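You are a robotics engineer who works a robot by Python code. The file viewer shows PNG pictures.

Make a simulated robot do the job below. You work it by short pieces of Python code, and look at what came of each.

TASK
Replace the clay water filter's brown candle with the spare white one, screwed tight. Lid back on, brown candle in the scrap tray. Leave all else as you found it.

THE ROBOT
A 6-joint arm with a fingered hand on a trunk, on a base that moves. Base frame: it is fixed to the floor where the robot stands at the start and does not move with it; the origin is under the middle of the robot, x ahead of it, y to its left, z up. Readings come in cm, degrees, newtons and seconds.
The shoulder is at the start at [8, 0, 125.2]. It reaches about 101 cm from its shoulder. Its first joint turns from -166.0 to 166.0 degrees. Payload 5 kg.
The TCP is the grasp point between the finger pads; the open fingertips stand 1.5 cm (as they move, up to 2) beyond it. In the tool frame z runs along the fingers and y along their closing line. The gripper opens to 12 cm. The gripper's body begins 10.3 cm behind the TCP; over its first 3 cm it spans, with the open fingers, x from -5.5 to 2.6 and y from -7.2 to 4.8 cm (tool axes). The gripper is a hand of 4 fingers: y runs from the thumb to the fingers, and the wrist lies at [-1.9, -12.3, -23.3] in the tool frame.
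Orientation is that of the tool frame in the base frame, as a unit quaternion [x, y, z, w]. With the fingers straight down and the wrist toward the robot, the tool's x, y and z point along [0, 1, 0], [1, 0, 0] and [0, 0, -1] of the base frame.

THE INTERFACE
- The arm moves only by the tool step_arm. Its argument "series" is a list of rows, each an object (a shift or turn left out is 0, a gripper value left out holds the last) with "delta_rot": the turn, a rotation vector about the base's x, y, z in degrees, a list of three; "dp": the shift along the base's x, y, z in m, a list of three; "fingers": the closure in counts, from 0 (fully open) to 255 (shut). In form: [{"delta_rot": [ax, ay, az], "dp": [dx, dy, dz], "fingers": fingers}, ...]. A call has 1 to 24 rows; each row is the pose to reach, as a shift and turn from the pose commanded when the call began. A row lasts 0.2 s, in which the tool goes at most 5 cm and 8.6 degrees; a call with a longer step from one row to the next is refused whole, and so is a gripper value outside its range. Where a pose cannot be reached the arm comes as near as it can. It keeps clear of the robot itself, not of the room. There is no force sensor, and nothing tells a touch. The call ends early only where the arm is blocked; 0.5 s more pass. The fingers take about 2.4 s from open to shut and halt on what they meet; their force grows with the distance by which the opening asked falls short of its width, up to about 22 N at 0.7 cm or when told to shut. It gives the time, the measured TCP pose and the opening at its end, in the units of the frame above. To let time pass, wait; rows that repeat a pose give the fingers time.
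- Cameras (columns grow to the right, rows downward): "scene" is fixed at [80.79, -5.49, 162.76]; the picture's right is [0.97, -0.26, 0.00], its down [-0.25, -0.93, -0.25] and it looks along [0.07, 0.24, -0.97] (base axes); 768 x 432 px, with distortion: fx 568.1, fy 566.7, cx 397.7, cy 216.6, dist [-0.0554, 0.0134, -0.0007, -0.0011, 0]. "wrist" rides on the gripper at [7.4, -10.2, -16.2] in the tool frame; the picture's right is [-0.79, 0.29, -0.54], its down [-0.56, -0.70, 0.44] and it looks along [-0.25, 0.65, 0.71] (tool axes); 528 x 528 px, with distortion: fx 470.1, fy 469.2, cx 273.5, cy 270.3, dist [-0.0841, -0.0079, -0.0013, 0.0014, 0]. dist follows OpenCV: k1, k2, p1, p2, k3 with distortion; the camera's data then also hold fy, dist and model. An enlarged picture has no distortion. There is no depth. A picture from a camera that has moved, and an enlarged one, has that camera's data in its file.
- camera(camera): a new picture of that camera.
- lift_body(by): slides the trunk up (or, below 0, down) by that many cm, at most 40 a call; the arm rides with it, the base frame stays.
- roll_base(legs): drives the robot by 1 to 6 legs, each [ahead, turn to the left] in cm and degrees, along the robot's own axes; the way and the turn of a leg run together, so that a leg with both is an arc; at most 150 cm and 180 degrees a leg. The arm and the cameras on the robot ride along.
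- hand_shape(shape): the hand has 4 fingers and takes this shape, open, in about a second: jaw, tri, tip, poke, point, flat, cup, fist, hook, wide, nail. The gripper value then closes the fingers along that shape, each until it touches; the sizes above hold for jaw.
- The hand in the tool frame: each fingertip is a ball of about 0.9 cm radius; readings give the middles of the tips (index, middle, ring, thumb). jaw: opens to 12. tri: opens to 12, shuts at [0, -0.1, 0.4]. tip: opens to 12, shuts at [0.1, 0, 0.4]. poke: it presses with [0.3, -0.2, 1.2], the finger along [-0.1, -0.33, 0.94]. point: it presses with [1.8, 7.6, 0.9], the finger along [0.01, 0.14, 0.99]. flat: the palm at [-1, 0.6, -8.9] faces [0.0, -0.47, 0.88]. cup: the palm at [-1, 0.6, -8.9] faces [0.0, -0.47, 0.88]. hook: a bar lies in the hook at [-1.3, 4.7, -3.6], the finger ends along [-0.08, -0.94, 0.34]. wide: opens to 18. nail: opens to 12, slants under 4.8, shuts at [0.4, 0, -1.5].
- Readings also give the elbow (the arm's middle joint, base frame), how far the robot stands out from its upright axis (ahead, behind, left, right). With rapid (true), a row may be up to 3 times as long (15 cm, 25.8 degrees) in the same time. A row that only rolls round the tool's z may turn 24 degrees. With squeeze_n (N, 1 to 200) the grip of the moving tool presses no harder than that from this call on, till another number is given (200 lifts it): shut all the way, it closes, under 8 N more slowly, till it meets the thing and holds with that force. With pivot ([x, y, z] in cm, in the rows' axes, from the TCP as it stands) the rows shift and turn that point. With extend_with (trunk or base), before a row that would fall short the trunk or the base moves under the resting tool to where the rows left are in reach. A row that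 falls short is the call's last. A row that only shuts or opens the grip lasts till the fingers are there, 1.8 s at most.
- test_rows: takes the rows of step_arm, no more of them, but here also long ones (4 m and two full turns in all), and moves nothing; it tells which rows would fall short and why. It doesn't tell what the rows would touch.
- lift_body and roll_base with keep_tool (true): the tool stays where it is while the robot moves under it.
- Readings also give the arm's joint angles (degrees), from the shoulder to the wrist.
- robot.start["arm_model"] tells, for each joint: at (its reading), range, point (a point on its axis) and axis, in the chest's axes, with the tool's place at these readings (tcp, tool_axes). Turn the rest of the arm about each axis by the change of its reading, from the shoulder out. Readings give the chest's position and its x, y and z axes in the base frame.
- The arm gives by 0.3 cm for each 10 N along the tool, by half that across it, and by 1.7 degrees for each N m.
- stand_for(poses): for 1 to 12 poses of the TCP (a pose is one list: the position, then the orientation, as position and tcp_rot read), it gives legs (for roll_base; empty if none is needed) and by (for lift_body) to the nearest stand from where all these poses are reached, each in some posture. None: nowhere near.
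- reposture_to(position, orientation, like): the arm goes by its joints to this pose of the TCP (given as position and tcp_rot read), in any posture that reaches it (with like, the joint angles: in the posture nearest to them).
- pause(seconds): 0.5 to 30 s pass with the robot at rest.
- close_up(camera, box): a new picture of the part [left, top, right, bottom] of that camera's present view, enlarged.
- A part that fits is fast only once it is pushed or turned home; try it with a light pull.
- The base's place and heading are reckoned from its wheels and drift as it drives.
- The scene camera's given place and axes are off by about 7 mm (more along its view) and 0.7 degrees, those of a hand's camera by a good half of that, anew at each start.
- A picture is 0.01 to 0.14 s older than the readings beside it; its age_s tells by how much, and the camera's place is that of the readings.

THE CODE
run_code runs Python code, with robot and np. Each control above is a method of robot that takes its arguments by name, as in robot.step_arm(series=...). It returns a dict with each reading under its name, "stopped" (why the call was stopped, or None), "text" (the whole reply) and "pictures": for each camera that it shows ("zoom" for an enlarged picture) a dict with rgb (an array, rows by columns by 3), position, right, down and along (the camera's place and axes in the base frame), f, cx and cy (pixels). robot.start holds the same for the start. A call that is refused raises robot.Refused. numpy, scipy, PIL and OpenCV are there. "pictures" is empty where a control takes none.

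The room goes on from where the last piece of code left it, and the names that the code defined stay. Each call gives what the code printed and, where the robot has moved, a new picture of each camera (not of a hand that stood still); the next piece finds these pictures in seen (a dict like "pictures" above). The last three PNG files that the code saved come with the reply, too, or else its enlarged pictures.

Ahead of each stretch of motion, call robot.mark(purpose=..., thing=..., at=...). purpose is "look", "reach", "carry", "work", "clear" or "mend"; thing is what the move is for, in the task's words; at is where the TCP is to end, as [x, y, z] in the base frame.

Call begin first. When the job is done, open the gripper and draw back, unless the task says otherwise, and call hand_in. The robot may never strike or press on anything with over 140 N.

Request:
begin()

```text
The code runs in /workdir/runs/start0.
time_s: 0.0
position: [71.15, -5.16, 104.23]
tcp_rot: [0.707, 0.707, 0.001, 0.0]
finger_gap: 11.98
shape: jaw
fingertips: [[0.81, 6.81, 0.42], [-1.41, 6.92, 0.44], [-3.57, 6.9, 0.08], [0.02, -6.94, 0.23]]
joint angles: [8.0, 45.7, 0.0, 105.8, 5.3, -114.7, -4.2]
elbow: [39.74, -4.34, 99.6]
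trunk travel left (down, up): [-53.1, 30.9]
robot x, y, heading: [-0.12, 0.44, -0.0]
stands out: [80.5, 29.6, 33.8, 33.8]
chest position: [0.04, -0.09, 125.28]
chest axes: [[1.0, 0.0, -0.0001], [0.0, 1.0, 0.0], [0.0001, 0.0, 1.0]]
at 0 s; pictures: scene, wrist
```

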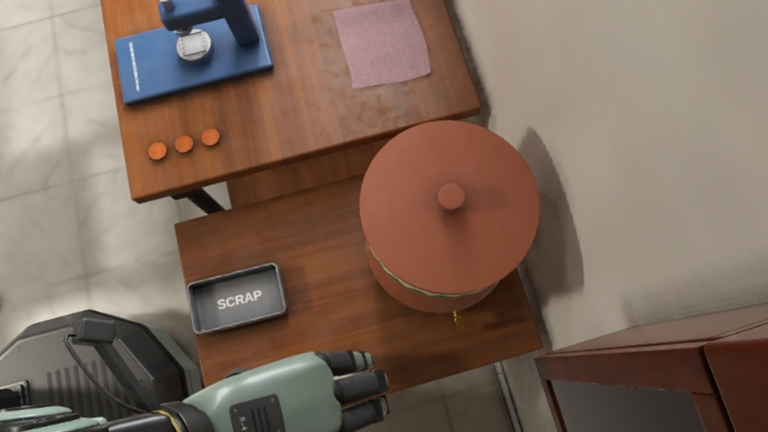

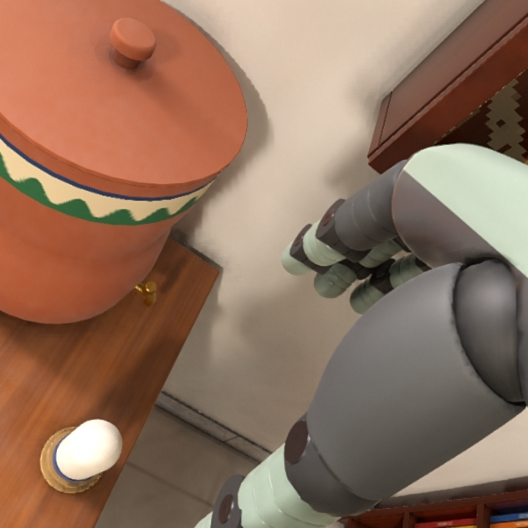

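```python
import numpy as np, json
from PIL import Image
s=robot.start
for k,v in s.items():
    if k!='pictures': print(k,':',v)
for c,p in s['pictures'].items():
    print(c,{k:(v if k!='rgb' else v.shape) for k,v in p.items()})
r=robot.close_up(camera='scene',box=[320,100,580,350])
Image.fromarray(r['pictures']['zoom']['rgb']).save('z1.png')
print({k:(v if k!='rgb' else v.shape) for k,v in r['pictures']['zoom'].items()})
r=robot.close_up(camera='wrist',box=[10,380,158,528])
Image.fromarray(r['pictures']['zoom']['rgb']).save('z2.png')
r=robot.close_up(camera='wrist',box=[0,0,330,330])
Image.fromarray(r['pictures']['zoom']['rgb']).save('z3.png')
```

```text
stopped : None
text : time_s: 0.0
position: [71.15, -5.16, 104.23]
tcp_rot: [0.707, 0.707, 0.001, 0.0]
finger_gap: 11.98
shape: jaw
fingertips: [[0.81, 6.81, 0.42], [-1.41, 6.92, 0.44], [-3.57, 6.9, 0.08], [0.02, -6.94, 0.23]]
joint angles: [8.0, 45.7, 0.0, 105.8, 5.3, -114.7, -4.2]
elbow: [39.74, -4.34, 99.6]
trunk travel left (down, up): [-53.1, 30.9]
robot x, y, heading: [-0.12, 0.44, -0.0]
stands out: [80.5, 29.6, 33.8, 33.8]
chest position: [0.04, -0.09, 125.28]
chest axes: [[1.0, 0.0, -0.0001], [0.0, 1.0, 0.0], [0.0001, 0.0, 1.0]]
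time_s : 0.0
position : [71.15, -5.16, 104.23]
tcp_rot : [0.707, 0.707, 0.001, 0.0]
finger_gap : 11.98
shape : jaw
fingertips : [[0.81, 6.81, 0.42], [-1.41, 6.92, 0.44], [-3.57, 6.9, 0.08], [0.02, -6.94, 0.23]]
joint angles : [8.0, 45.7, 0.0, 105.8, 5.3, -114.7, -4.2]
elbow : [39.74, -4.34, 99.6]
trunk travel left (down, up) : [-53.1, 30.9]
robot x, y, heading : [-0.12, 0.44, -0.0]
stands out : [80.5, 29.6, 33.8, 33.8]
chest position : [0.04, -0.09, 125.28]
chest axes : [[1.0, 0.0, -0.0001], [0.0, 1.0, 0.0], [0.0001, 0.0, 1.0]]
arm_model : {'at': [7.98, 45.71, 0.0, 105.78, 5.26, -114.66, -4.18], 'range': [[-164.0, 164.0], [-66.0, 124.0], [0.0, 0.0], [2.0, 147.0], [-164.0, 164.0], [-115.0, 115.0], [-172.0, 172.0]], 'point': [[7.99, 0.0, 10.51], [7.99, 0.0, 0.01], [16.65, -1.21, -8.52], [39.53, -4.42, -25.64], [48.04, -5.61, -17.93], [58.96, -7.14, 2.38], [63.17, -7.14, -3.21]], 'axis': [[0.0001, 0.0, -1.0], [-0.1387, -0.9903, 0.0], [0.0, 0.0, 0.0], [-0.1387, -0.9903, 0.0], [0.4726, -0.0662, 0.8788], [-0.0583, -0.9973, -0.0438], [0.6019, -0.0002, -0.7986]], 'slides': [False, False, False, False, False, False, False], 'tcp': [71.26, -5.2, -20.92], 'tool_axes': [[0.0001, 1.0, -0.0002], [1.0, -0.0001, 0.0001], [0.0001, -0.0002, -1.0]]}
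scene {'position': array([ 80.79,  -5.49, 162.76]), 'right': array([ 0.9652, -0.2613,  0.    ]), 'down': array([-0.2531, -0.9347, -0.2497]), 'along': array([ 0.0653,  0.241 , -0.9683]), 'f': 568.1, 'cx': 397.7, 'cy': 216.6, 'fy': 566.7, 'dist': array([-0.0554,  0.0134, -0.0007, -0.0011,  0.    ]), 'model': 'radial', 'age_s': 0.121, 'rgb': (432, 768, 3)}
wrist {'position': array([ 61.09,   2.32, 120.6 ]), 'right': array([ 0.2874, -0.7893,  0.5426]), 'down': array([-0.7007, -0.5595, -0.4427]), 'along': array([ 0.653 , -0.2529, -0.7139]), 'f': 470.1, 'cx': 273.5, 'cy': 270.3, 'fy': 469.2, 'dist': array([-0.0841, -0.0079, -0.0013,  0.0014,  0.    ]), 'model': 'radial', 'age_s': 0.109, 'rgb': (528, 528, 3)}
{'position': array([ 80.79,  -5.49, 162.76]), 'right': array([ 0.9652, -0.2613,  0.    ]), 'down': array([-0.2531, -0.9347, -0.2497]), 'along': array([ 0.0653,  0.241 , -0.9683]), 'f': 977.6, 'cx': 292.5, 'cy': 202.5, 'age_s': 0.121, 'rgb': (435, 768, 3)}
at 0 s; pictures: z1.png, z2.png, z3.png
```

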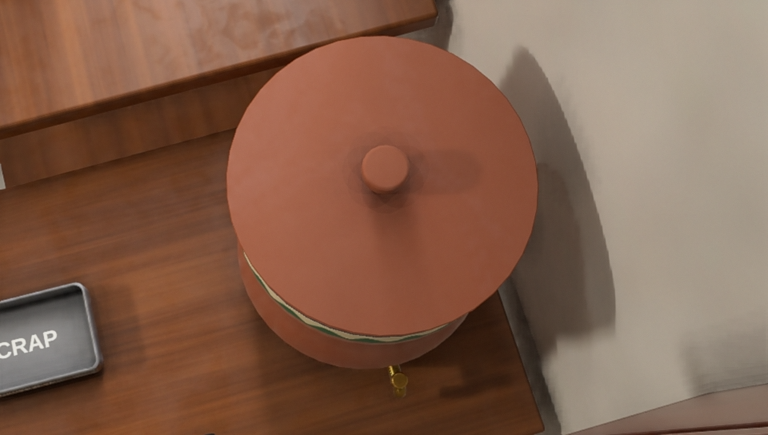

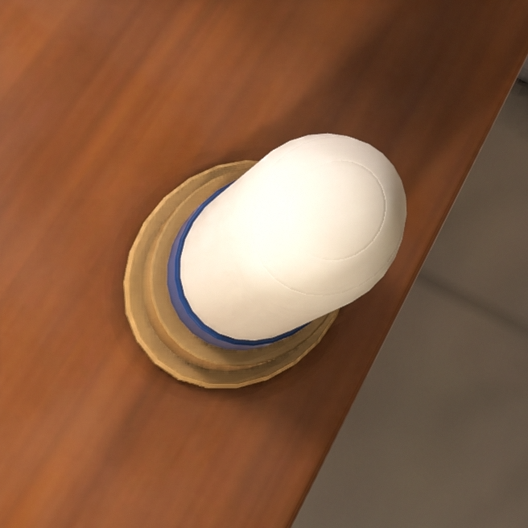

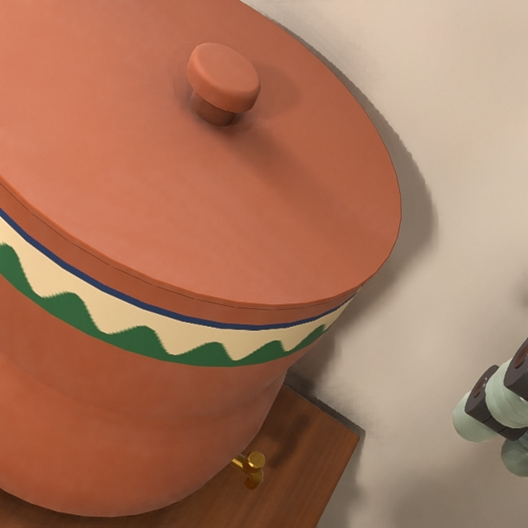

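```python
import cv2
from scipy.spatial.transform import Rotation as R
from scipy.optimize import least_squares
np.set_printoptions(precision=2,suppress=True)
def Kd(p):
    K=np.array([[p['f'],0,p['cx']],[0,p.get('fy',p['f']),p['cy']],[0,0,1.]])
    d=np.array(p.get('dist',np.zeros(5)),float)
    return K,d
def axes(p): return np.array([p['right'],p['down'],p['along']],float)
def ray(p,uv):
    K,d=Kd(p)
    x=cv2.undistortPointsIter(np.array([[uv]],float),K,d,None,None,(3,50,1e-9))[0,0]
    v=axes(p).T@np.array([x[0],x[1],1.]); return np.array(p['position'],float),v/np.linalg.norm(v)
def onz(p,uv,z):
    o,v=ray(p,uv); return o+v*(z-o[2])/v[2]
def proj(p,P):
    P=np.atleast_2d(np.array(P,float)); K,d=Kd(p)
    C=(P-np.array(p['position']))@axes(p).T
    return cv2.projectPoints(C,np.zeros(3),np.zeros(3),K,d)[0][:,0]
def tri(*obs):
    A=np.zeros((3,3));b=np.zeros(3);rs=[]
    for p,uv in obs:
        o,v=ray(p,uv);M=np.eye(3)-np.outer(v,v);A+=M;b+=M@o;rs.append((M,o))
    X=np.linalg.solve(A,b)
    return X,[round(float(np.linalg.norm(M@(X-o))),2) for M,o in rs]
S0=s['pictures']['scene'];W0=s['pictures']['wrist']
print('knob',tri((S0,(451,196)),(W0,(133,37))))
print('corner',tri((S0,(542,347)),(W0,(221,268))))
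print('tap',tri((S0,(459,319)),(W0,(150,287))))
def zoom(cam,box,name):
    r=robot.close_up(camera=cam,box=box);p=r['pictures']['zoom'];Image.fromarray(p['rgb']).save(name);return p
Zs=zoom('scene',[400,165,528,237],'z1.png')
Zs2=zoom('scene',[160,200,400,400],'z2.png')
Zw=zoom('wrist',[90,0,178,88],'z3.png')
```

```text
knob (array([91.78, 11.38, 98.82]), [0.17, 0.17])
corner (array([104.63,  -9.24,  66.62]), [0.26, 0.26])
tap (array([91.97, -1.44, 71.65]), [0.17, 0.17])
at 0 s; pictures: z1.png, z2.png, z3.png
```

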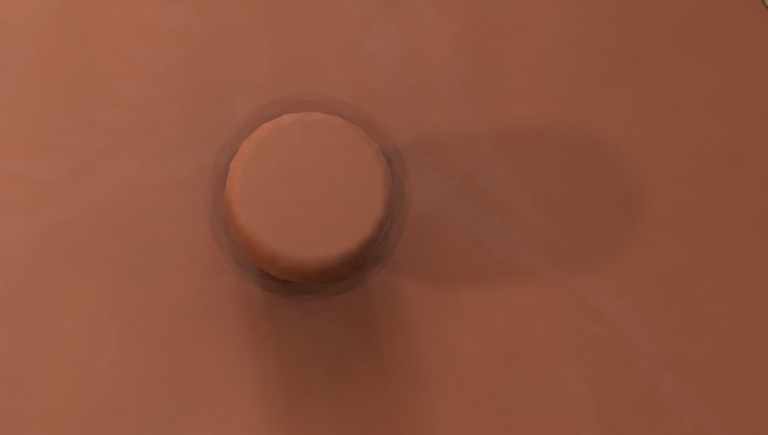

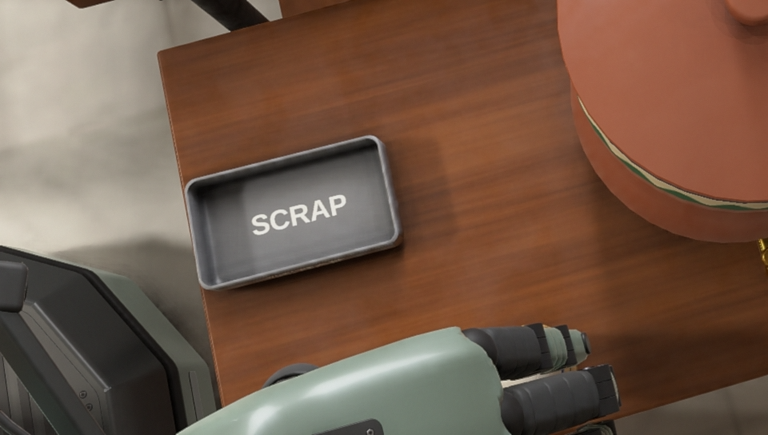

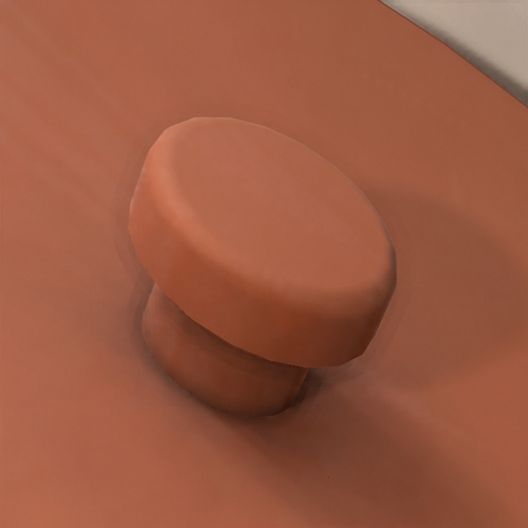

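```python
print('knobtop',tri((Zs,(310,187)),(Zw,(280,203))))
zt=66.6
for n,uv in dict(c1=(175,224),c2=(542,347),c3=(202,380),c4=(385,393),back=(360,177),wall=(518,270)).items(): print(n,onz(S0,uv,zt))
for uv in [(188,284),(276,262),(287,313),(195,335)]: print('tray',onz(S0,uv,zt+3))
for uv in [(132,201),(481,108),(228,178)]: print('t2',onz(S0,uv,75),onz(S0,uv,80))
print('holder',onz(W0,(74,459),zt+0.5), onz(W0,(74,459),zt+1.5))
for z in (74,76,78,80): print('ctop',z,onz(W0,(103,437),z))
# lid rim
rimS=[(360,205),(540,207),(449,120),(450,294),(386,144),(514,146),(513,269),(386,268)]
rimW=[(247,115),(232,160),(180,184),(100,172),(30,128),(237,75),(200,35)]
def res(x):
    out=[]
    for p,pts in((S0,rimS),(W0,rimW)):
        for uv in pts:
            q=onz(p,uv,x[2]); out.append(np.hypot(q[0]-x[0],q[1]-x[1])-x[3])
    return out
f=least_squares(res,[91,11,95,11]);print(f.x,f.fun)
Image.fromarray(W0['rgb']).resize((1056,1056),Image.LANCZOS).save('z1.png')
Image.fromarray(S0['rgb']).resize((1536,864),Image.LANCZOS).save('z2.png')
```

```text
knobtop (array([91.8 , 11.28, 99.3 ]), [0.2, 0.2])
c1 [49.21 27.34 66.6 ]
c2 [104.56  -9.49  66.6 ]
c3 [48.99 -0.   66.6 ]
c4 [77.52 -9.7  66.6 ]
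back [82.7  27.24 66.6 ]
wall [104.69   3.92  66.6 ]
tray [50.57 15.6  69.6 ]
tray [65.49 15.43 69.6 ]
tray [65.44  6.72 69.6 ]
tray [50.19  7.09 69.6 ]
t2 [45.76 30.14 75.  ] [47.76 28.11 80.  ]
t2 [105.2   30.96  75.  ] [103.81  28.88  80.  ]
t2 [61.7  29.87 75.  ] [62.79 27.85 80.  ]
holder [72.12 -4.21 67.1 ] [71.91 -4.09 68.1 ]
ctop 74 [73.64 -4.73 74.  ]
ctop 76 [73.1  -4.43 76.  ]
ctop 78 [72.56 -4.12 78.  ]
ctop 80 [72.02 -3.82 80.  ]
[91.92 11.09 96.14 10.94] [ 0.06  0.06  0.02  0.19  0.06  0.14  0.01  0.25 -0.15 -0.2  -0.01  0.
 -0.35  0.29 -0.38]
at 0 s; pictures: z1.png, z2.png
```

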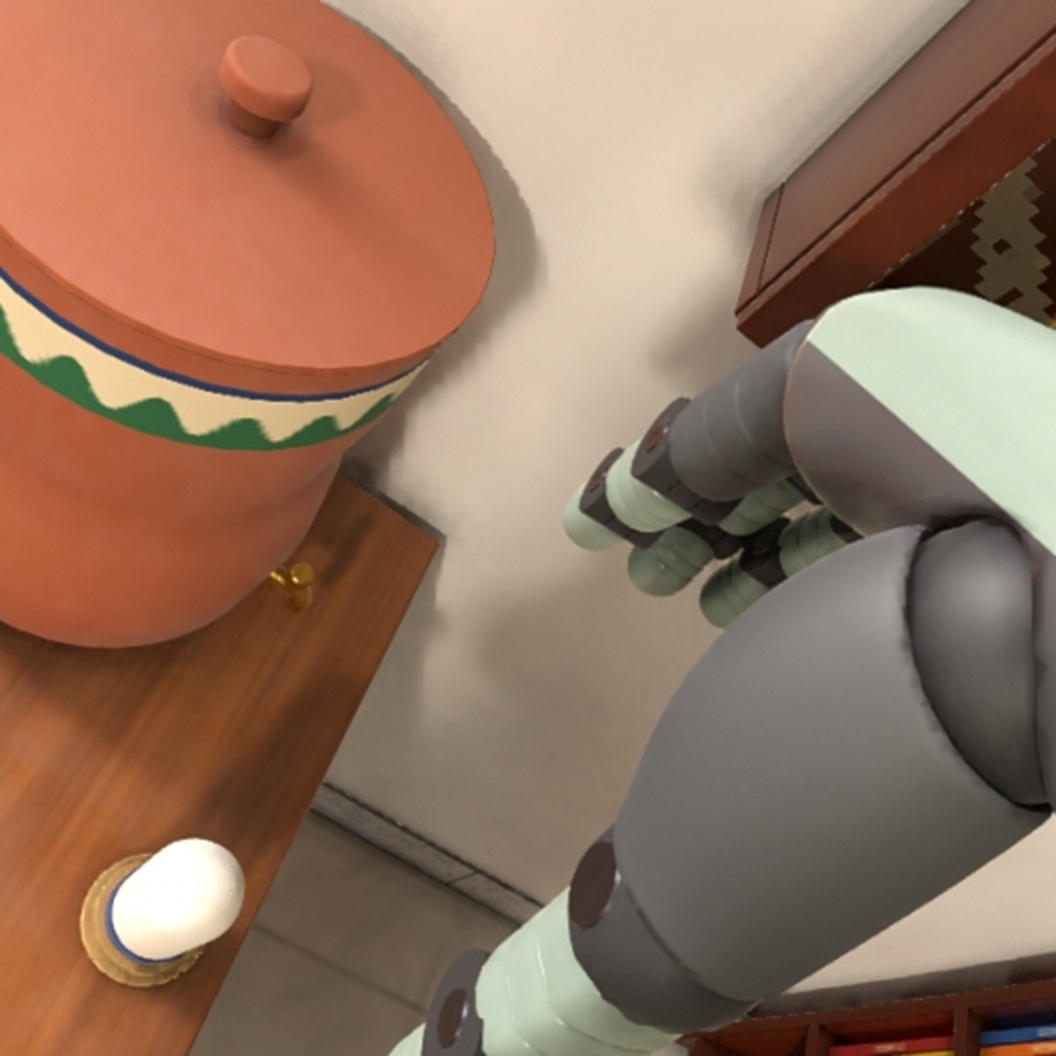

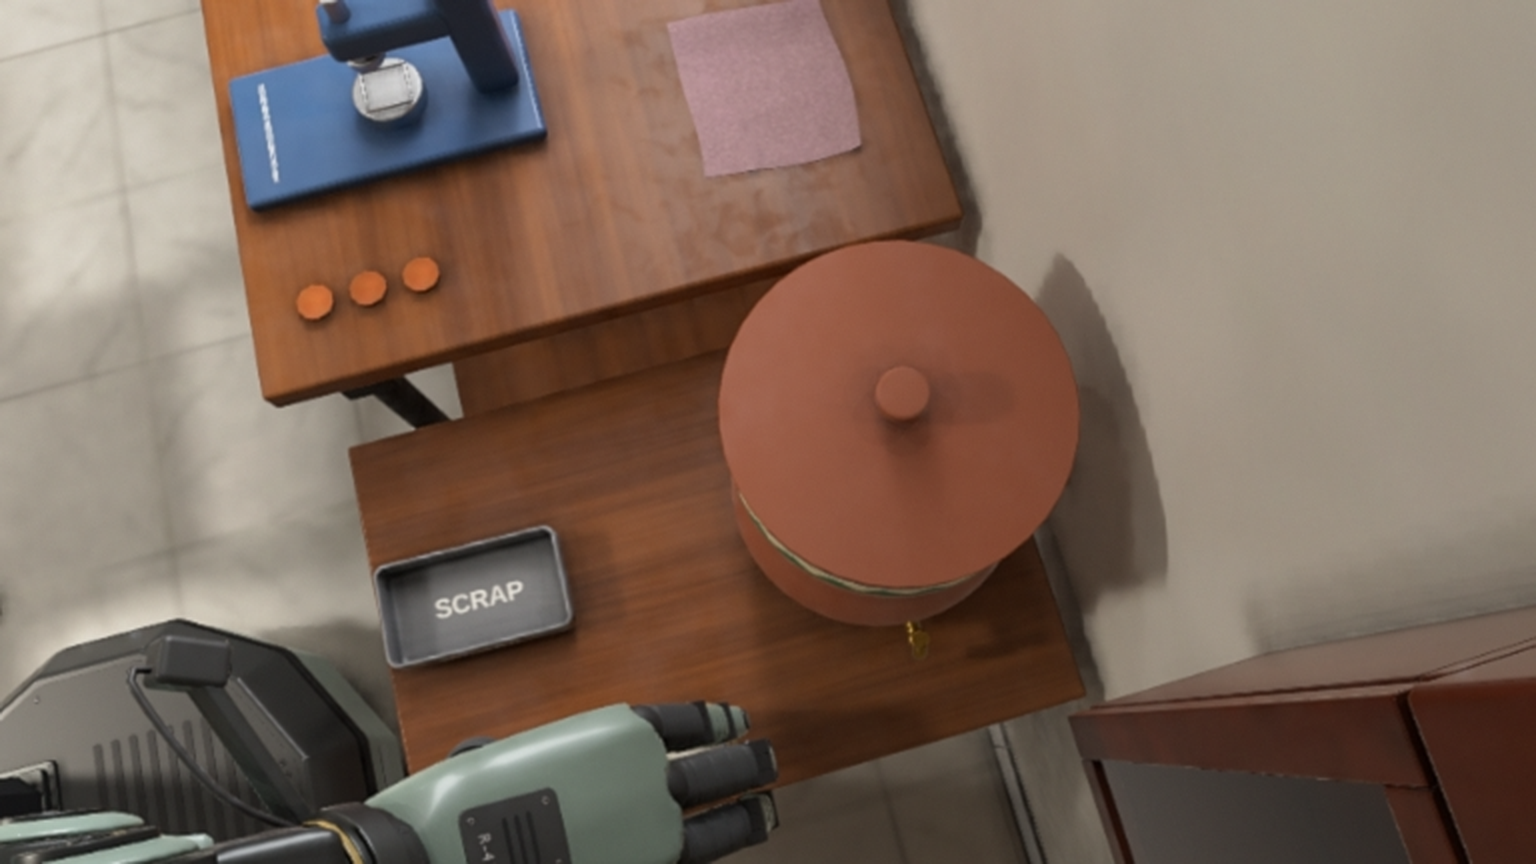

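```python
am=s['arm_model']
AT=np.array(am['at']);RNG=np.array(am['range']);PT=np.array(am['point']);AX=np.array(am['axis'])
TCP0=np.array(am['tcp']);R0=np.array(am['tool_axes']).T
act=[0,1,3,4,5,6]
def fk(q,chest):
    Rm=np.eye(3);t=np.zeros(3);pts={}
    for i in act:
        pts[i]=Rm@PT[i]+t+chest
        Ri=R.from_rotvec(AX[i]/np.linalg.norm(AX[i])*np.radians(q[i]-AT[i])).as_matrix()
        t=Rm@(PT[i]-Ri@PT[i])+t;Rm=Rm@Ri
    return Rm@TCP0+t+chest,Rm@R0,pts
def ik(P,Rt,chest,q0):
    def f(x):
        q=np.zeros(7);q[act]=x;p,Rm,_=fk(q,chest)
        return np.r_[p-P,30*R.from_matrix(Rm@Rt.T).as_rotvec()]
    x0=np.clip(np.array(q0,float)[act],RNG[act,0]+1e-3,RNG[act,1]-1e-3)
    o=least_squares(f,x0,bounds=(RNG[act,0],RNG[act,1]))
    q=np.zeros(7);q[act]=o.x;return q,np.linalg.norm(o.fun)
RD=np.array([[0,1,0],[1,0,0],[0,0,-1.]]).T
def Ryaw(a): return R.from_euler('z',a,degrees=True).as_matrix()@RD
for ch in ([0,0,125.3],[10,0,140],[13,0,145],[13,0,135]):
    ch=np.array(ch,float);print('chest',ch)
    for sg in(1,-1):
        q=AT.copy()
        for a in range(0,121,20):
            q,e=ik(np.array([91.9,11.2,91]),Ryaw(sg*a),ch,q);print(sg*a,q,round(e,2),fk(q,ch)[2][3],fk(q,ch)[2][5])
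print('cam in scene',proj(S0,W0['position']))
for z in (0,15,25,35): print('base front',z,onz(S0,(198,370),z),onz(S0,(165,332),z),onz(S0,(90,310),z))
for n,uv in dict(disc=(210,136),disc1=(157,151),blue1=(273,68),blue2=(257,5),blue3=(126,104),cl1=(353,88),cl2=(430,73),cl3=(334,12),e1=(132,201),e2=(481,108)).items(): print(n,onz(S0,uv,75))
```

```text
chest [  0.    0.  125.3]
0 [ -7.36  63.62   0.    38.92  -4.84 -65.84   7.88] 0.0 [ 45.87   4.89 110.7 ] [ 79.6    9.25 114.3 ]
20 [ -4.04  67.14   0.    31.41  10.7  -63.04 -17.75] 0.0 [ 46.91   2.75 113.07] [ 81.01   5.16 114.3 ]
40 [ -1.44  76.09   0.    11.93  25.61 -58.8  -45.98] 1.15 [ 48.42   1.02 119.29] [ 82.25   1.88 114.26]
60 [  0.07  76.2    0.    11.93  33.44 -66.25 -66.92] 3.93 [ 48.45  -0.05 119.37] [ 82.29  -0.08 114.4 ]
80 [  0.6   76.58   0.    11.93  36.51 -74.56 -84.64] 7.06 [ 48.49  -0.42 119.64] [ 82.36  -0.77 114.89]
100 [   0.26   77.18    0.     11.93   35.89  -82.9  -100.93] 10.19 [ 48.54  -0.18 120.06] [ 82.47  -0.33 115.67]
120 [  -0.86   77.91    0.     11.93   32.15  -90.81 -117.14] 13.02 [ 48.6    0.61 120.58] [ 82.58   1.13 116.61]
0 [ -7.36  63.62   0.    38.92  -4.84 -65.84   7.88] 0.0 [ 45.87   4.89 110.7 ] [ 79.6    9.25 114.3 ]
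-20 [-10.72  66.19   0.    33.44 -19.38 -67.89  32.93] 0.0 [ 46.12   7.22 112.42] [ 79.68  13.58 114.3 ]
-40 [-13.46  76.1    0.    11.93 -31.63 -66.39  60.67] 0.81 [ 47.33   9.42 119.29] [ 80.23  17.3  114.26]
-60 [-15.11  76.17   0.    11.93 -36.18 -75.41  79.85] 3.52 [ 47.05  10.55 119.35] [ 79.71  19.38 114.36]
-80 [-15.77  76.51   0.    11.94 -36.41 -84.18  96.73] 6.62 [ 46.96  11.01 119.59] [ 79.55  20.22 114.8 ]
-100 [-15.55  77.09   0.    11.94 -33.22 -92.14 112.95] 9.77 [ 47.05  10.87 120.  ] [ 79.72  19.97 115.55]
-120 [-14.53  77.81   0.    11.93 -27.07 -98.88 129.7 ] 12.66 [ 47.3   10.19 120.5 ] [ 80.18  18.72 116.48]
chest [ 10.   0. 140.]
0 [ -8.54  38.37   0.    64.5   -5.6  -66.28   9.1 ] 0.0 [ 45.99   4.2  110.5 ] [ 79.6    9.25 114.3 ]
20 [ -4.68  40.03   0.    61.43  10.04 -65.79 -16.49] 0.0 [ 47.05   2.38 111.33] [ 81.01   5.16 114.3 ]
40 [ -1.57  45.07   0.    51.91  23.75 -68.23 -41.62] 0.0 [ 49.54   0.86 114.01] [ 83.73   1.8  114.3 ]
60 [  0.36  55.5    0.    31.14  33.85 -69.88 -67.51] 0.0 [ 53.74  -0.22 120.15] [ 87.44  -0.43 114.3 ]
80 [  0.82  65.07   0.    11.93  38.12 -71.41 -91.1 ] 2.27 [ 56.54  -0.55 126.37] [ 88.78  -1.01 114.95]
100 [   0.24   65.95    0.     11.93   36.2   -79.92 -106.52] 5.29 [ 56.74  -0.16 126.96] [ 89.16  -0.29 116.04]
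120 [  -1.16   66.87    0.     11.93   31.62  -87.63 -121.68] 7.98 [ 56.94   0.79 127.59] [ 89.53   1.45 117.2 ]
0 [ -8.54  38.37   0.    64.5   -5.6  -66.28   9.1 ] 0.0 [ 45.99   4.2  110.5 ] [ 79.6    9.25 114.3 ]
-20 [-12.41  39.91   0.    61.65 -20.04 -70.27  33.91] 0.0 [ 46.41   6.25 111.27] [ 79.68  13.58 114.3 ]
-40 [-15.56  44.82   0.    52.4  -30.72 -76.27  57.38] 0.0 [ 48.28   8.43 113.87] [ 81.23  17.62 114.3 ]
-60 [-17.53  54.89   0.    32.39 -36.58 -80.35  81.62] 0.0 [ 51.87  10.7  119.77] [ 84.07  20.88 114.3 ]
-80 [-18.05  65.04   0.    11.93 -36.67 -81.78 104.56] 2.16 [ 54.64  11.94 126.35] [ 85.29  21.94 114.92]
-100 [-17.5   65.91   0.    11.93 -32.1  -89.55 119.96] 5.19 [ 54.94  11.65 126.94] [ 85.85  21.4  116.  ]
-120 [-16.13  66.84   0.    11.94 -25.13 -95.82 135.7 ] 7.89 [ 55.41  10.82 127.56] [ 86.71  19.88 117.16]
chest [ 13.   0. 145.]
0 [ -8.97  32.54   0.    66.5   -6.07 -62.51  10.  ] 0.0 [ 45.85   3.92 112.78] [ 79.6    9.25 114.3 ]
20 [ -4.91  34.12   0.    63.74  10.2  -62.2  -16.94] 0.0 [ 46.94   2.23 113.48] [ 81.01   5.16 114.3 ]
40 [ -1.64  38.92   0.    55.1   24.23 -65.49 -42.86] 0.0 [ 49.57   0.82 115.77] [ 83.73   1.8  114.3 ]
60 [  0.37  47.97   0.    37.85  34.03 -69.21 -68.01] 0.0 [ 53.82  -0.21 120.63] [ 87.44  -0.43 114.3 ]
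80 [  0.89  60.88   0.    11.93  38.96 -69.08 -93.75] 1.54 [ 58.43  -0.58 128.59] [ 89.76  -1.06 114.85]
100 [   0.23   61.89    0.     11.93   36.5   -77.66 -108.76] 4.5 [ 58.72  -0.15 129.25] [ 90.29  -0.27 116.07]
120 [  -1.25   62.91    0.     11.93   31.57  -85.32 -123.49] 7.11 [ 58.99   0.83 129.93] [ 90.78   1.53 117.31]
0 [ -8.97  32.54   0.    66.5   -6.07 -62.51  10.  ] 0.0 [ 45.85   3.92 112.78] [ 79.6    9.25 114.3 ]
-20 [-13.02  34.12   0.    63.74 -20.87 -67.01  35.91] 0.0 [ 46.36   5.87 113.48] [ 79.68  13.58 114.3 ]
-40 [-16.3   38.91   0.    55.11 -31.4  -73.92  59.73] 0.0 [ 48.43   8.02 115.77] [ 81.23  17.62 114.3 ]
-60 [-18.31  47.96   0.    37.87 -36.8  -79.65  83.14] 0.0 [ 52.16  10.31 120.63] [ 84.07  20.88 114.3 ]
-80 [-18.83  60.88   0.    11.93 -36.89 -79.67 107.58] 1.53 [ 56.43  12.09 128.58] [ 86.08  22.2  114.85]
-100 [-18.17  61.89   0.    11.93 -31.8  -87.39 122.53] 4.49 [ 56.84  11.77 129.25] [ 86.83  21.61 116.07]
-120 [-16.69  62.91   0.    11.93 -24.55 -93.51 137.8 ] 7.11 [ 57.4   10.92 129.92] [ 87.85  20.05 117.31]
chest [ 13.   0. 135.]
0 [ -8.97  35.33   0.    78.61  -5.52 -77.34   8.4 ] 0.0 [ 47.37   4.16 104.04] [ 79.6    9.25 114.3 ]
20 [ -4.91  36.66   0.    76.18   9.25 -76.97 -14.24] 0.0 [ 48.31   2.35 104.67] [ 81.01   5.17 114.3 ]
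40 [ -1.64  40.59   0.    68.87  22.31 -79.7  -36.48] 0.0 [ 50.41   0.84 106.62] [ 83.73   1.8  114.3 ]
60 [  0.37  47.17   0.    56.24  31.74 -84.02 -58.22] 0.0 [ 53.48  -0.21 110.18] [ 87.44  -0.43 114.3 ]
80 [  1.02  58.02   0.    34.38  36.55 -86.53 -81.36] 0.0 [ 57.57  -0.65 116.74] [ 91.68  -1.25 114.3 ]
100 [   0.4    69.03    0.     11.93   36.19  -86.47 -104.13] 2.01 [ 60.39  -0.27 124.06] [ 93.35  -0.5  114.91]
120 [  -1.1    69.83    0.     11.93   31.96  -94.09 -119.47] 4.76 [ 60.53   0.76 124.61] [ 93.61   1.4  115.92]
0 [ -8.97  35.33   0.    78.61  -5.52 -77.34   8.4 ] 0.0 [ 47.37   4.16 104.04] [ 79.6    9.25 114.3 ]
-20 [-13.02  36.66   0.    76.18 -19.39 -81.09  30.56] 0.0 [ 47.7    6.18 104.67] [ 79.68  13.58 114.3 ]
-40 [-16.29  40.59   0.    68.88 -30.08 -87.21  51.75] 0.0 [ 49.24   8.26 106.62] [ 81.23  17.62 114.3 ]
-60 [-18.31  47.16   0.    56.25 -36.2  -93.83  72.68] 0.0 [ 51.83  10.21 110.18] [ 84.07  20.88 114.3 ]
-80 [-18.96  58.01   0.    34.41 -36.82 -97.32  95.73] 0.0 [ 55.59  11.88 116.73] [ 87.85  22.97 114.3 ]
-100 [-18.34  69.03   0.    11.93 -32.26 -96.51 118.62] 2.01 [ 58.39  12.4  124.06] [ 89.67  22.78 114.91]
-120 [ -16.84   69.83    0.     11.93  -25.38 -102.69  134.81] 4.76 [ 58.84  11.46 124.61] [ 90.5   21.05 115.92]
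cam in scene [[112.9  327.23]]
base front 0 [26.38  6.76  0.  ] [19.15 19.5   0.  ] [-1.06 31.24  0.  ]
base front 15 [31.4   5.63 15.  ] [24.83 17.2  15.  ] [ 6.48 27.85 15.  ]
base front 25 [34.74  4.87 25.  ] [28.62 15.67 25.  ] [11.51 25.6  25.  ]
base front 35 [38.08  4.12 35.  ] [32.4  14.13 35.  ] [16.54 23.34 35.  ]
disc [60.16 37.94 75.  ]
disc1 [51.1  37.66 75.  ]
blue1 [72.92 47.51 75.  ]
blue2 [72.71 60.62 75.  ]
blue3 [47.22 47.61 75.  ]
cl1 [85.3  40.17 75.  ]
cl2 [98.71 39.49 75.  ]
cl3 [85.64 55.53 75.  ]
e1 [45.76 30.14 75.  ]
e2 [105.2   30.96  75.  ]
at 0 s; pictures: none, as the robot has not moved
```

```python
print('cab',tri((S0,(535,358)),(W0,(368,160))))
print('cab',tri((S0,(543,378)),(W0,(377,170))))
Za=zoom('scene',[230,0,500,160],'z1.png')
Zb=zoom('scene',[0,180,260,432],'z2.png')
Zc=zoom('scene',[480,280,768,432],'z3.png')
print(robot.stand_for(poses=[[91.9,11.2,91]+list(R.from_matrix(Ryaw(a)).as_quat()) for a in (-70,0,70)]))
```

```text
cab (array([ 94.98,  -8.73, 101.26]), [0.21, 0.21])
cab (array([ 95.42, -10.54, 100.76]), [0.66, 0.66])
{'stopped': None, 'text': 'legs: [[0.0, 26.6], [16.77, 0.0], [0.0, -26.6]]\nby: 0.0', 'legs': [[0.0, 26.6], [16.77, 0.0], [0.0, -26.6]], 'by': 0.0, 'pictures': {}}
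at 0 s; pictures: scene, wrist, z1.png, z2.png, z3.png
```

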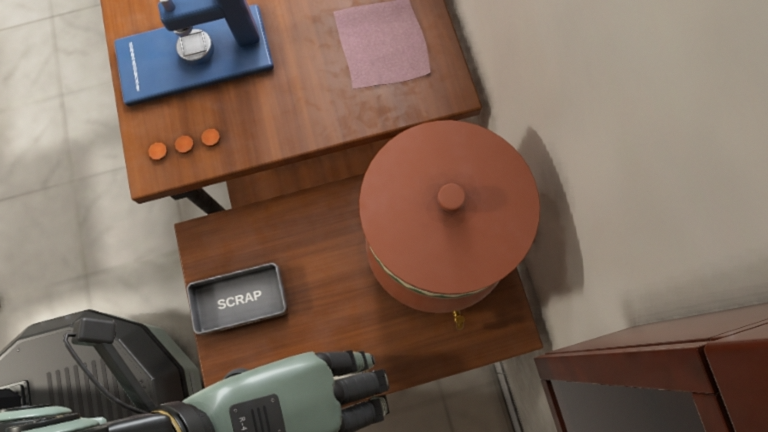

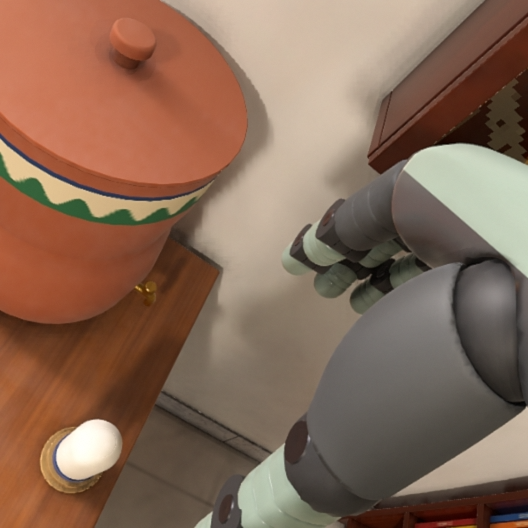

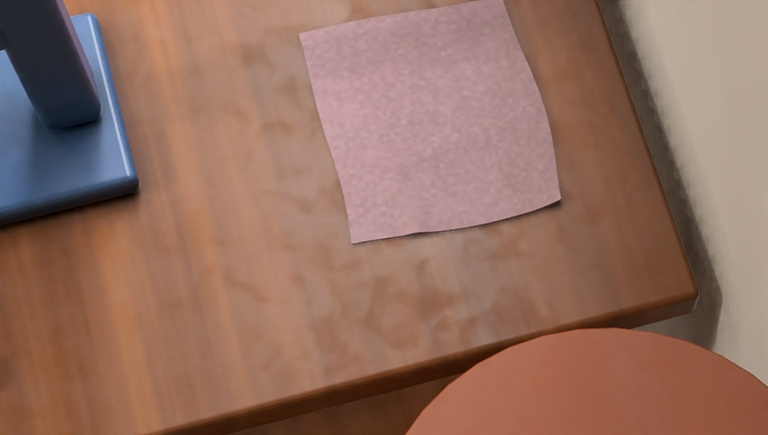

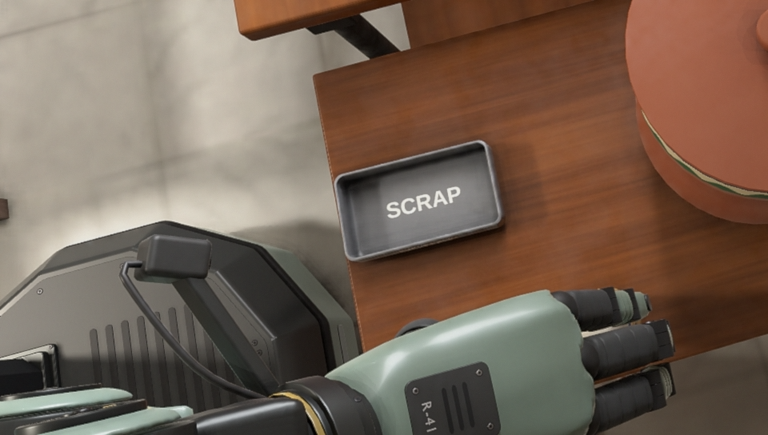

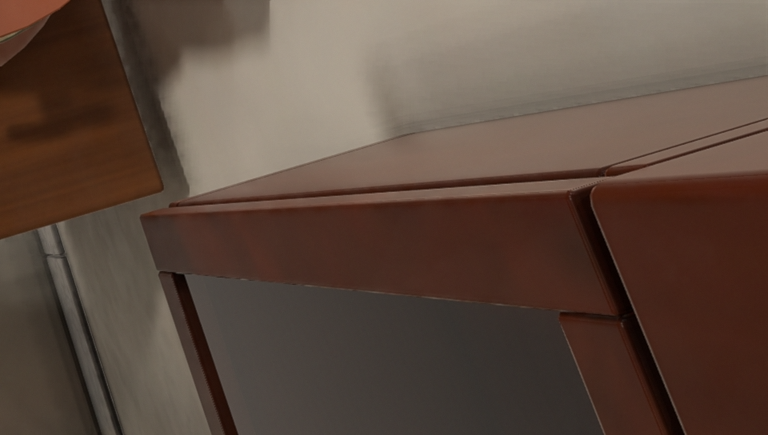

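```python
def brief(r):
    print({k:r[k] for k in ('stopped','time_s','position','tcp_rot','finger_gap','fingertips','joint angles','elbow','chest position','robot x, y, heading') if k in r})
robot.mark(purpose='reach',thing='lid of the clay water filter',at=[91.8,11.3,98.0])
r=robot.lift_body(by=10);brief(r)
r=robot.roll_base(legs=[[11,0]]);print(r['text'])
last=r
```

```text
{'stopped': None, 'time_s': 1.8, 'position': [71.29, -5.3, 114.17], 'tcp_rot': [0.707, 0.707, 0.001, 0.0], 'finger_gap': 11.98, 'fingertips': [[0.81, 6.81, 0.42], [-1.41, 6.92, 0.44], [-3.57, 6.9, 0.08], [0.02, -6.94, 0.23]], 'joint angles': [8.0, 46.0, 0.0, 105.7, 5.3, -114.9, -4.2], 'elbow': [39.6, -4.36, 109.48], 'chest position': [0.11, 0.05, 135.11], 'robot x, y, heading': [-0.12, 0.44, -0.0]}
time_s: 3.4
position: [82.58, -5.5, 114.14]
tcp_rot: [0.708, 0.706, 0.0, -0.001]
finger_gap: 11.97
shape: jaw
fingertips: [[0.81, 6.81, 0.42], [-1.41, 6.92, 0.44], [-3.57, 6.9, 0.08], [0.02, -6.94, 0.23]]
joint angles: [8.0, 46.0, 0.0, 105.7, 5.3, -114.9, -4.2]
elbow: [50.68, -4.45, 109.48]
trunk travel left (down, up): [-62.8, 21.2]
robot x, y, heading: [11.12, 0.06, -0.1]
stands out: [80.6, 29.6, 33.8, 33.8]
chest position: [11.23, 0.06, 134.84]
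chest axes: [[1.0, -0.0034, -0.0013], [0.0034, 1.0, 0.0001], [0.0013, -0.0001, 1.0]]
at 3 s; pictures: scene, wrist
```

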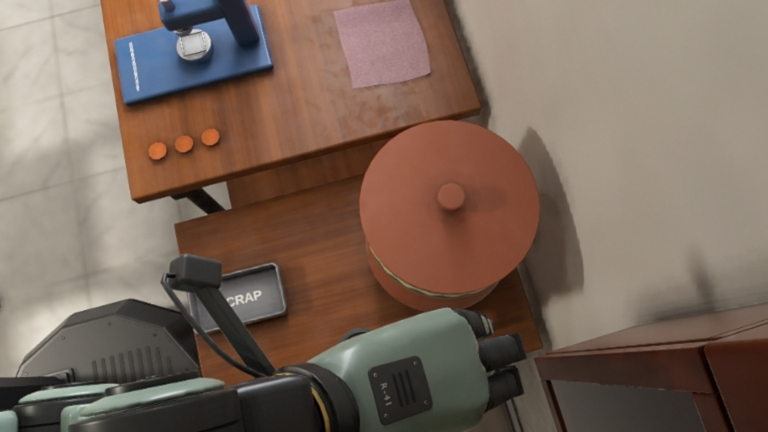

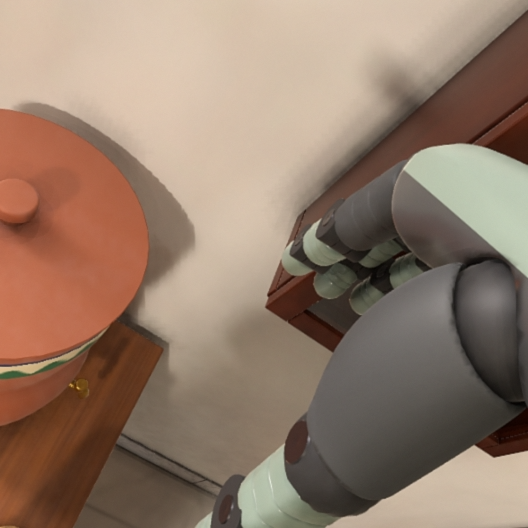

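```python
W1=seen['wrist'];S1=seen['scene']
print('corner',tri((S0,(542,347)),(W0,(221,268)),(W1,(163,348))), tri((W0,(221,268)),(W1,(163,348))))
Zw1=zoom('wrist',[0,156,88,244],'z1.png')
CP=np.array([7.4,-10.2,-16.2])
Rt0=R.from_quat(s['tcp_rot']).as_matrix()
CA=axes(W0)@Rt0   # rows: cam axes in tool frame
CP=Rt0.T@(W0['position']-np.array(s['position']));print(CP)
def wcam(P,Rt):
    a=CA@Rt.T
    return dict(position=np.array(P)+Rt@CP,right=a[0],down=a[1],along=a[2],f=W0['f'],fy=W0['fy'],cx=W0['cx'],cy=W0['cy'],dist=W0['dist'])
pts=dict(knob=(91.8,11.3,99.3),bc=(105.2,31,75),cl2=(98.7,39.5,75),cl1=(85.3,40.2,75))
for P in ([91.8,11.3,106],[90,9,108],[88,6,110]):
  for a in (30,40,50):
    c=wcam(P,Ryaw(a));print(P,a,{k:proj(c,v)[0].round() for k,v in pts.items()})
ch=np.array(last['chest position'])
for P,a in (([91.8,11.3,98],40),([74,35.7,79],40),([74,35.7,103],40)):
    q,e=ik(np.array(P),Ryaw(a),ch,AT);print(P,q,e,fk(q,ch)[2][3],fk(q,ch)[2][5])
```

```text
corner (array([104.72,  -9.17,  66.58]), [0.35, 0.17, 0.2]) (array([105.02,  -9.07,  66.25]), [0.0, 0.0])
[  7.5  -10.04 -16.37]
[91.8, 11.3, 106] 30 {'knob': array([204., 407.]), 'bc': array([110., 246.]), 'cl2': array([ 21., 199.]), 'cl1': array([-116.,  228.])}
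[91.8, 11.3, 106] 40 {'knob': array([204., 407.]), 'bc': array([144., 256.]), 'cl2': array([ 68., 201.]), 'cl1': array([-63., 208.])}
[91.8, 11.3, 106] 50 {'knob': array([204., 407.]), 'bc': array([175., 271.]), 'cl2': array([112., 209.]), 'cl1': array([-12., 197.])}
[90, 9, 108] 30 {'knob': array([192., 366.]), 'bc': array([109., 234.]), 'cl2': array([ 25., 189.]), 'cl1': array([-104.,  214.])}
[90, 9, 108] 40 {'knob': array([199., 368.]), 'bc': array([145., 246.]), 'cl2': array([ 73., 193.]), 'cl1': array([-50., 198.])}
[90, 9, 108] 50 {'knob': array([207., 371.]), 'bc': array([178., 261.]), 'cl2': array([118., 203.]), 'cl1': array([  3., 191.])}
[88, 6, 110] 30 {'knob': array([178., 322.]), 'bc': array([106., 218.]), 'cl2': array([ 28., 175.]), 'cl1': array([-93., 196.])}
[88, 6, 110] 40 {'knob': array([194., 326.]), 'bc': array([146., 231.]), 'cl2': array([ 78., 181.]), 'cl1': array([-37., 184.])}
[88, 6, 110] 50 {'knob': array([209., 333.]), 'bc': array([181., 248.]), 'cl2': array([124., 193.]), 'cl1': array([ 17., 181.])}
[91.8, 11.3, 98] [ -1.63  46.62   0.    69.67  21.99 -86.03 -33.89] 1.5054041319243293e-12 [ 51.46   0.98 109.71] [ 83.63   1.9  121.3 ]
[74, 35.7, 79] [-29.38  22.97   0.    79.26   6.98 -65.86 -11.38] 8.397341833976026e-13 [36.18  9.6  98.88] [ 65.83  26.3  102.3 ]
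[74, 35.7, 103] [-29.38  36.35   0.   100.04   6.47 -99.8   -7.4 ] 4.3688389030290777e-14 [ 42.97  13.43 104.36] [ 65.83  26.3  126.3 ]
at 3 s; pictures: z1.png
```

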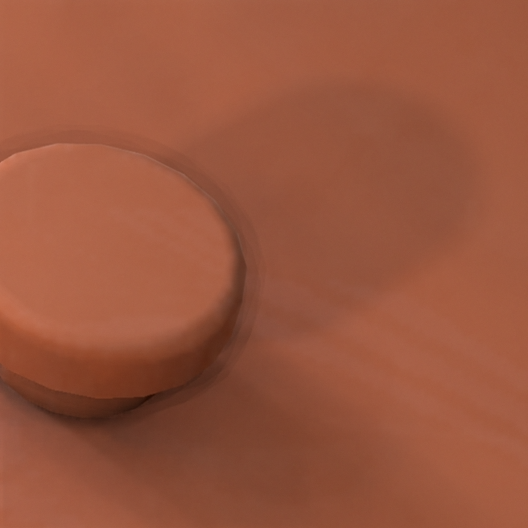

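```python
from scipy.spatial.transform import Slerp
from scipy.interpolate import PchipInterpolator
cmd={'P':np.array(last['position'],float),'R':R.from_quat(last['tcp_rot']).as_matrix(),'f':0}
def sync(r=None):
    r=r or last
    cmd['P']=np.array(r['position'],float);cmd['R']=R.from_quat(r['tcp_rot']).as_matrix()
def plan(way,v=3.5,w=7.5,n=None,ease=True):
    """way: list of (P,R,f). smooth path from the commanded pose; returns absolute poses per row"""
    Ps=[cmd['P']]+[np.array(x[0],float) for x in way];Rs=[cmd['R']]+[x[1] for x in way]
    fs=[cmd['f']]
    for x in way: fs.append(fs[-1] if len(x)<3 or x[2] is None else x[2])
    d=[max(np.linalg.norm(Ps[i+1]-Ps[i])/v,np.degrees(R.from_matrix(Rs[i+1]@Rs[i].T).magnitude())/w,abs(fs[i+1]-fs[i])/22,1e-3) for i in range(len(way))]
    T=np.r_[0,np.cumsum(d)]
    if n is None: n=int(np.ceil(T[-1]+(2 if ease else 0)))
    if ease and n>=4:
        ww=np.ones(n);ww[0]=ww[-1]=0.35;ww[1]=ww[-2]=0.75
    else: ww=np.ones(n)
    u=np.cumsum(ww)/ww.sum()*T[-1];u=np.minimum(u,T[-1])
    Pi=PchipInterpolator(T,np.array(Ps))(u) if len(way)>1 else np.array([Ps[0]+(Ps[1]-Ps[0])*t/T[-1] for t in u])
    Ri=Slerp(T,R.from_matrix(np.array(Rs)))(u).as_matrix()
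    fi=np.interp(u,T,fs)
    return list(zip(Pi,Ri,fi))
def rows_of(poses):
    return [dict(dp=[float(x) for x in (P-cmd['P'])/100],delta_rot=[float(x) for x in R.from_matrix(Rm@cmd['R'].T).as_rotvec(degrees=True)],fingers=int(round(f))) for P,Rm,f in poses]
def yaw_of(Rm):
    y=Rm[:,1];return np.degrees(np.arctan2(y[1],y[0]))
def rep(r):
    Rm=R.from_quat(r['tcp_rot']).as_matrix()
    print('t',r['time_s'],'stop',r['stopped'],'pos',r['position'],'err',np.array(r['position'])-cmd['P'],'roterr',R.from_matrix(Rm@cmd['R'].T).as_rotvec(degrees=True),'yaw %.1f'%yaw_of(Rm),'gap',r['finger_gap'],'\n   tips',r['fingertips'],'q',r['joint angles'],'chest',r['chest position'])
def run(poses,**kw):
    global last
    for i in range(0,len(poses),24):
        part=poses[i:i+24]
        r=robot.step_arm(series=rows_of(part),**kw);last=r
        cmd['P'],cmd['R'],cmd['f']=np.array(part[-1][0]),part[-1][1],part[-1][2]
        rep(r)
        if r['stopped']: print(r['text']);sync(r);break
    return r
def go(way,v=3.5,w=7.5,n=None,ease=True,**kw): return run(plan(way,v,w,n,ease),**kw)
def test(way,**kw):
    ps=plan(way,**kw);print(len(ps),'rows')
    if len(ps)>24: ps=[ps[int(round(i))] for i in np.linspace(0,len(ps)-1,24)]
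    print(robot.test_rows(series=rows_of(ps))['text'])
def grip(f,**kw): return run([(cmd['P'],cmd['R'],f)],**kw)
r=robot.hand_shape(shape='tri');last=r;print(r['text'])
way=[([87,5,111],Ryaw(22),50),([91.4,11.3,104.5],Ryaw(40),100)]
test(way)
r=go(way)
```

```text
time_s: 4.3
position: [82.32, -5.49, 114.19]
tcp_rot: [0.708, 0.706, 0.0, 0.0]
finger_gap: 11.84
shape: tri
fingertips: [[1.14, 6.77, 0.39], [-1.14, 6.95, 0.45], [-3.33, -0.78, -6.03], [-0.02, -7.0, 0.25]]
joint angles: [8.0, 46.0, 0.0, 105.7, 5.3, -114.9, -4.2]
elbow: [50.75, -4.4, 109.64]
trunk travel left (down, up): [-62.8, 21.2]
robot x, y, heading: [11.11, 0.06, -0.1]
stands out: [80.5, 29.6, 33.8, 33.8]
chest position: [11.0, 0.08, 134.88]
chest axes: [[1.0, -0.0033, -0.0001], [0.0033, 1.0, 0.0], [0.0001, 0.0, 1.0]]
9 rows
every row is in reach
fingertips at the last pose, as now bent (base frame): [[95.7, 16.5, 104.2], [97.2, 14.9, 104.1], [92.7, 8.3, 110.6], [85.8, 6.8, 104.4]]
t 6.6 stop None pos [91.41, 11.37, 104.49] err [ 0.01  0.07 -0.01] roterr [ 0.1  -0.05 -0.05] yaw 39.9 gap 7.7 
   tips [[1.03, 4.61, 0.52], [-1.15, 4.54, 0.53], [-3.33, -0.82, -6.54], [0.02, -4.9, 0.43]] q [-2.0, 50.3, 0.0, 73.9, 21.9, -93.2, -30.8] chest [10.99, 0.09, 134.88]
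at 7 s; pictures: scene, wrist
```

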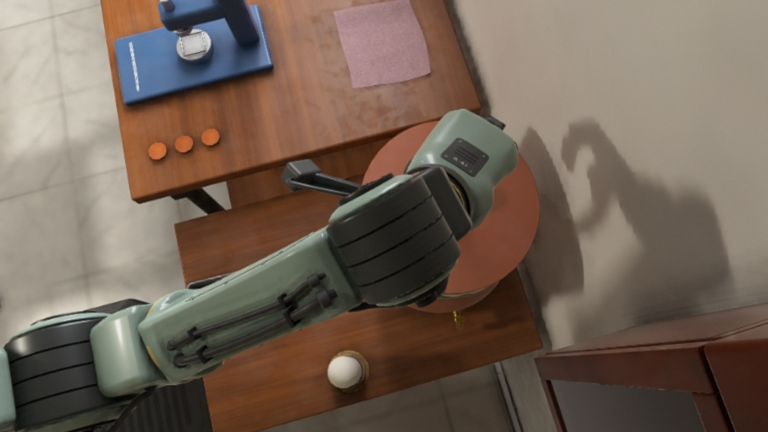

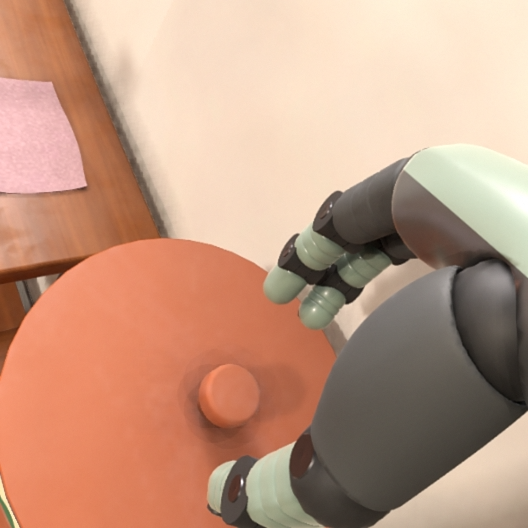

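```python
W2=seen['wrist'];S2=seen['scene'];r2=last
Zw2=zoom('wrist',[185,352,273,440],'z1.png')
Zw2b=zoom('wrist',[0,60,160,220],'z2.png')
Zs2=zoom('scene',[284,336,412,408],'z3.png')
Rt=R.from_quat(r2['tcp_rot']).as_matrix()
print(proj(W2,np.array(r2['position'])+np.array(r2['fingertips'])@Rt.T))
print('cloth',tri((S0,(430,73)),(W2,(87,186))))
print('knob',tri((Zs,(310,187)),(Zw,(280,203)),(Zw1,(102,238)),(W2,(232,392))))
```

```text
[[275.22 286.43]
 [308.73 311.24]
 [444.05 385.49]
 [225.21 483.74]]
cloth (array([97.23, 35.82, 82.2 ]), [0.03, 0.03])
knob (array([92.08, 11.35, 99.4 ]), [0.4, 0.28, 0.18, 0.34])
at 7 s; pictures: z1.png, z2.png, z3.png
```

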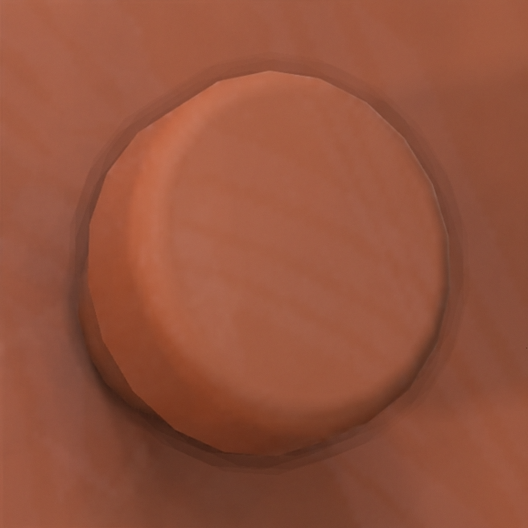

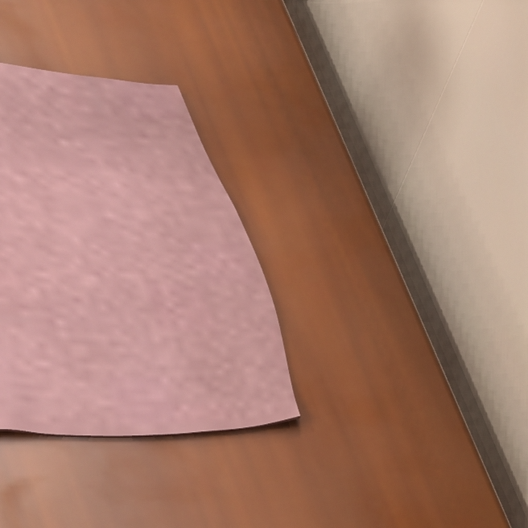

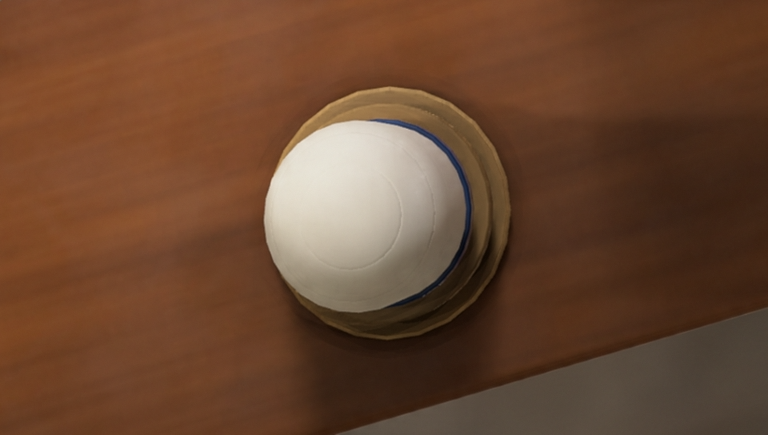

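```python
Zf=zoom('wrist',[250,240,350,340],'z1.png')
Zt=zoom('wrist',[190,428,290,528],'z2.png')
Zcl=zoom('scene',[370,0,498,120],'z3.png')
T=np.array(r2['position'])+np.array(r2['fingertips'])@Rt.T
print(proj(Zf,T),proj(Zt,T), [Zf['f']*0.9/np.linalg.norm(t-Zf['position']) for t in T])
```

```text
[[ 133.14  244.39]
 [ 309.27  375.21]
 [1034.1   776.45]
 [-135.7  1307.31]] [[ 443.96 -706.41]
 [ 608.88 -583.92]
 [1287.59 -208.22]
 [ 192.23  288.86]] [np.float64(95.72348618529458), np.float64(93.08778622221524), np.float64(129.12780757043836), np.float64(116.71095405266522)]
at 7 s; pictures: z1.png, z2.png, z3.png
```

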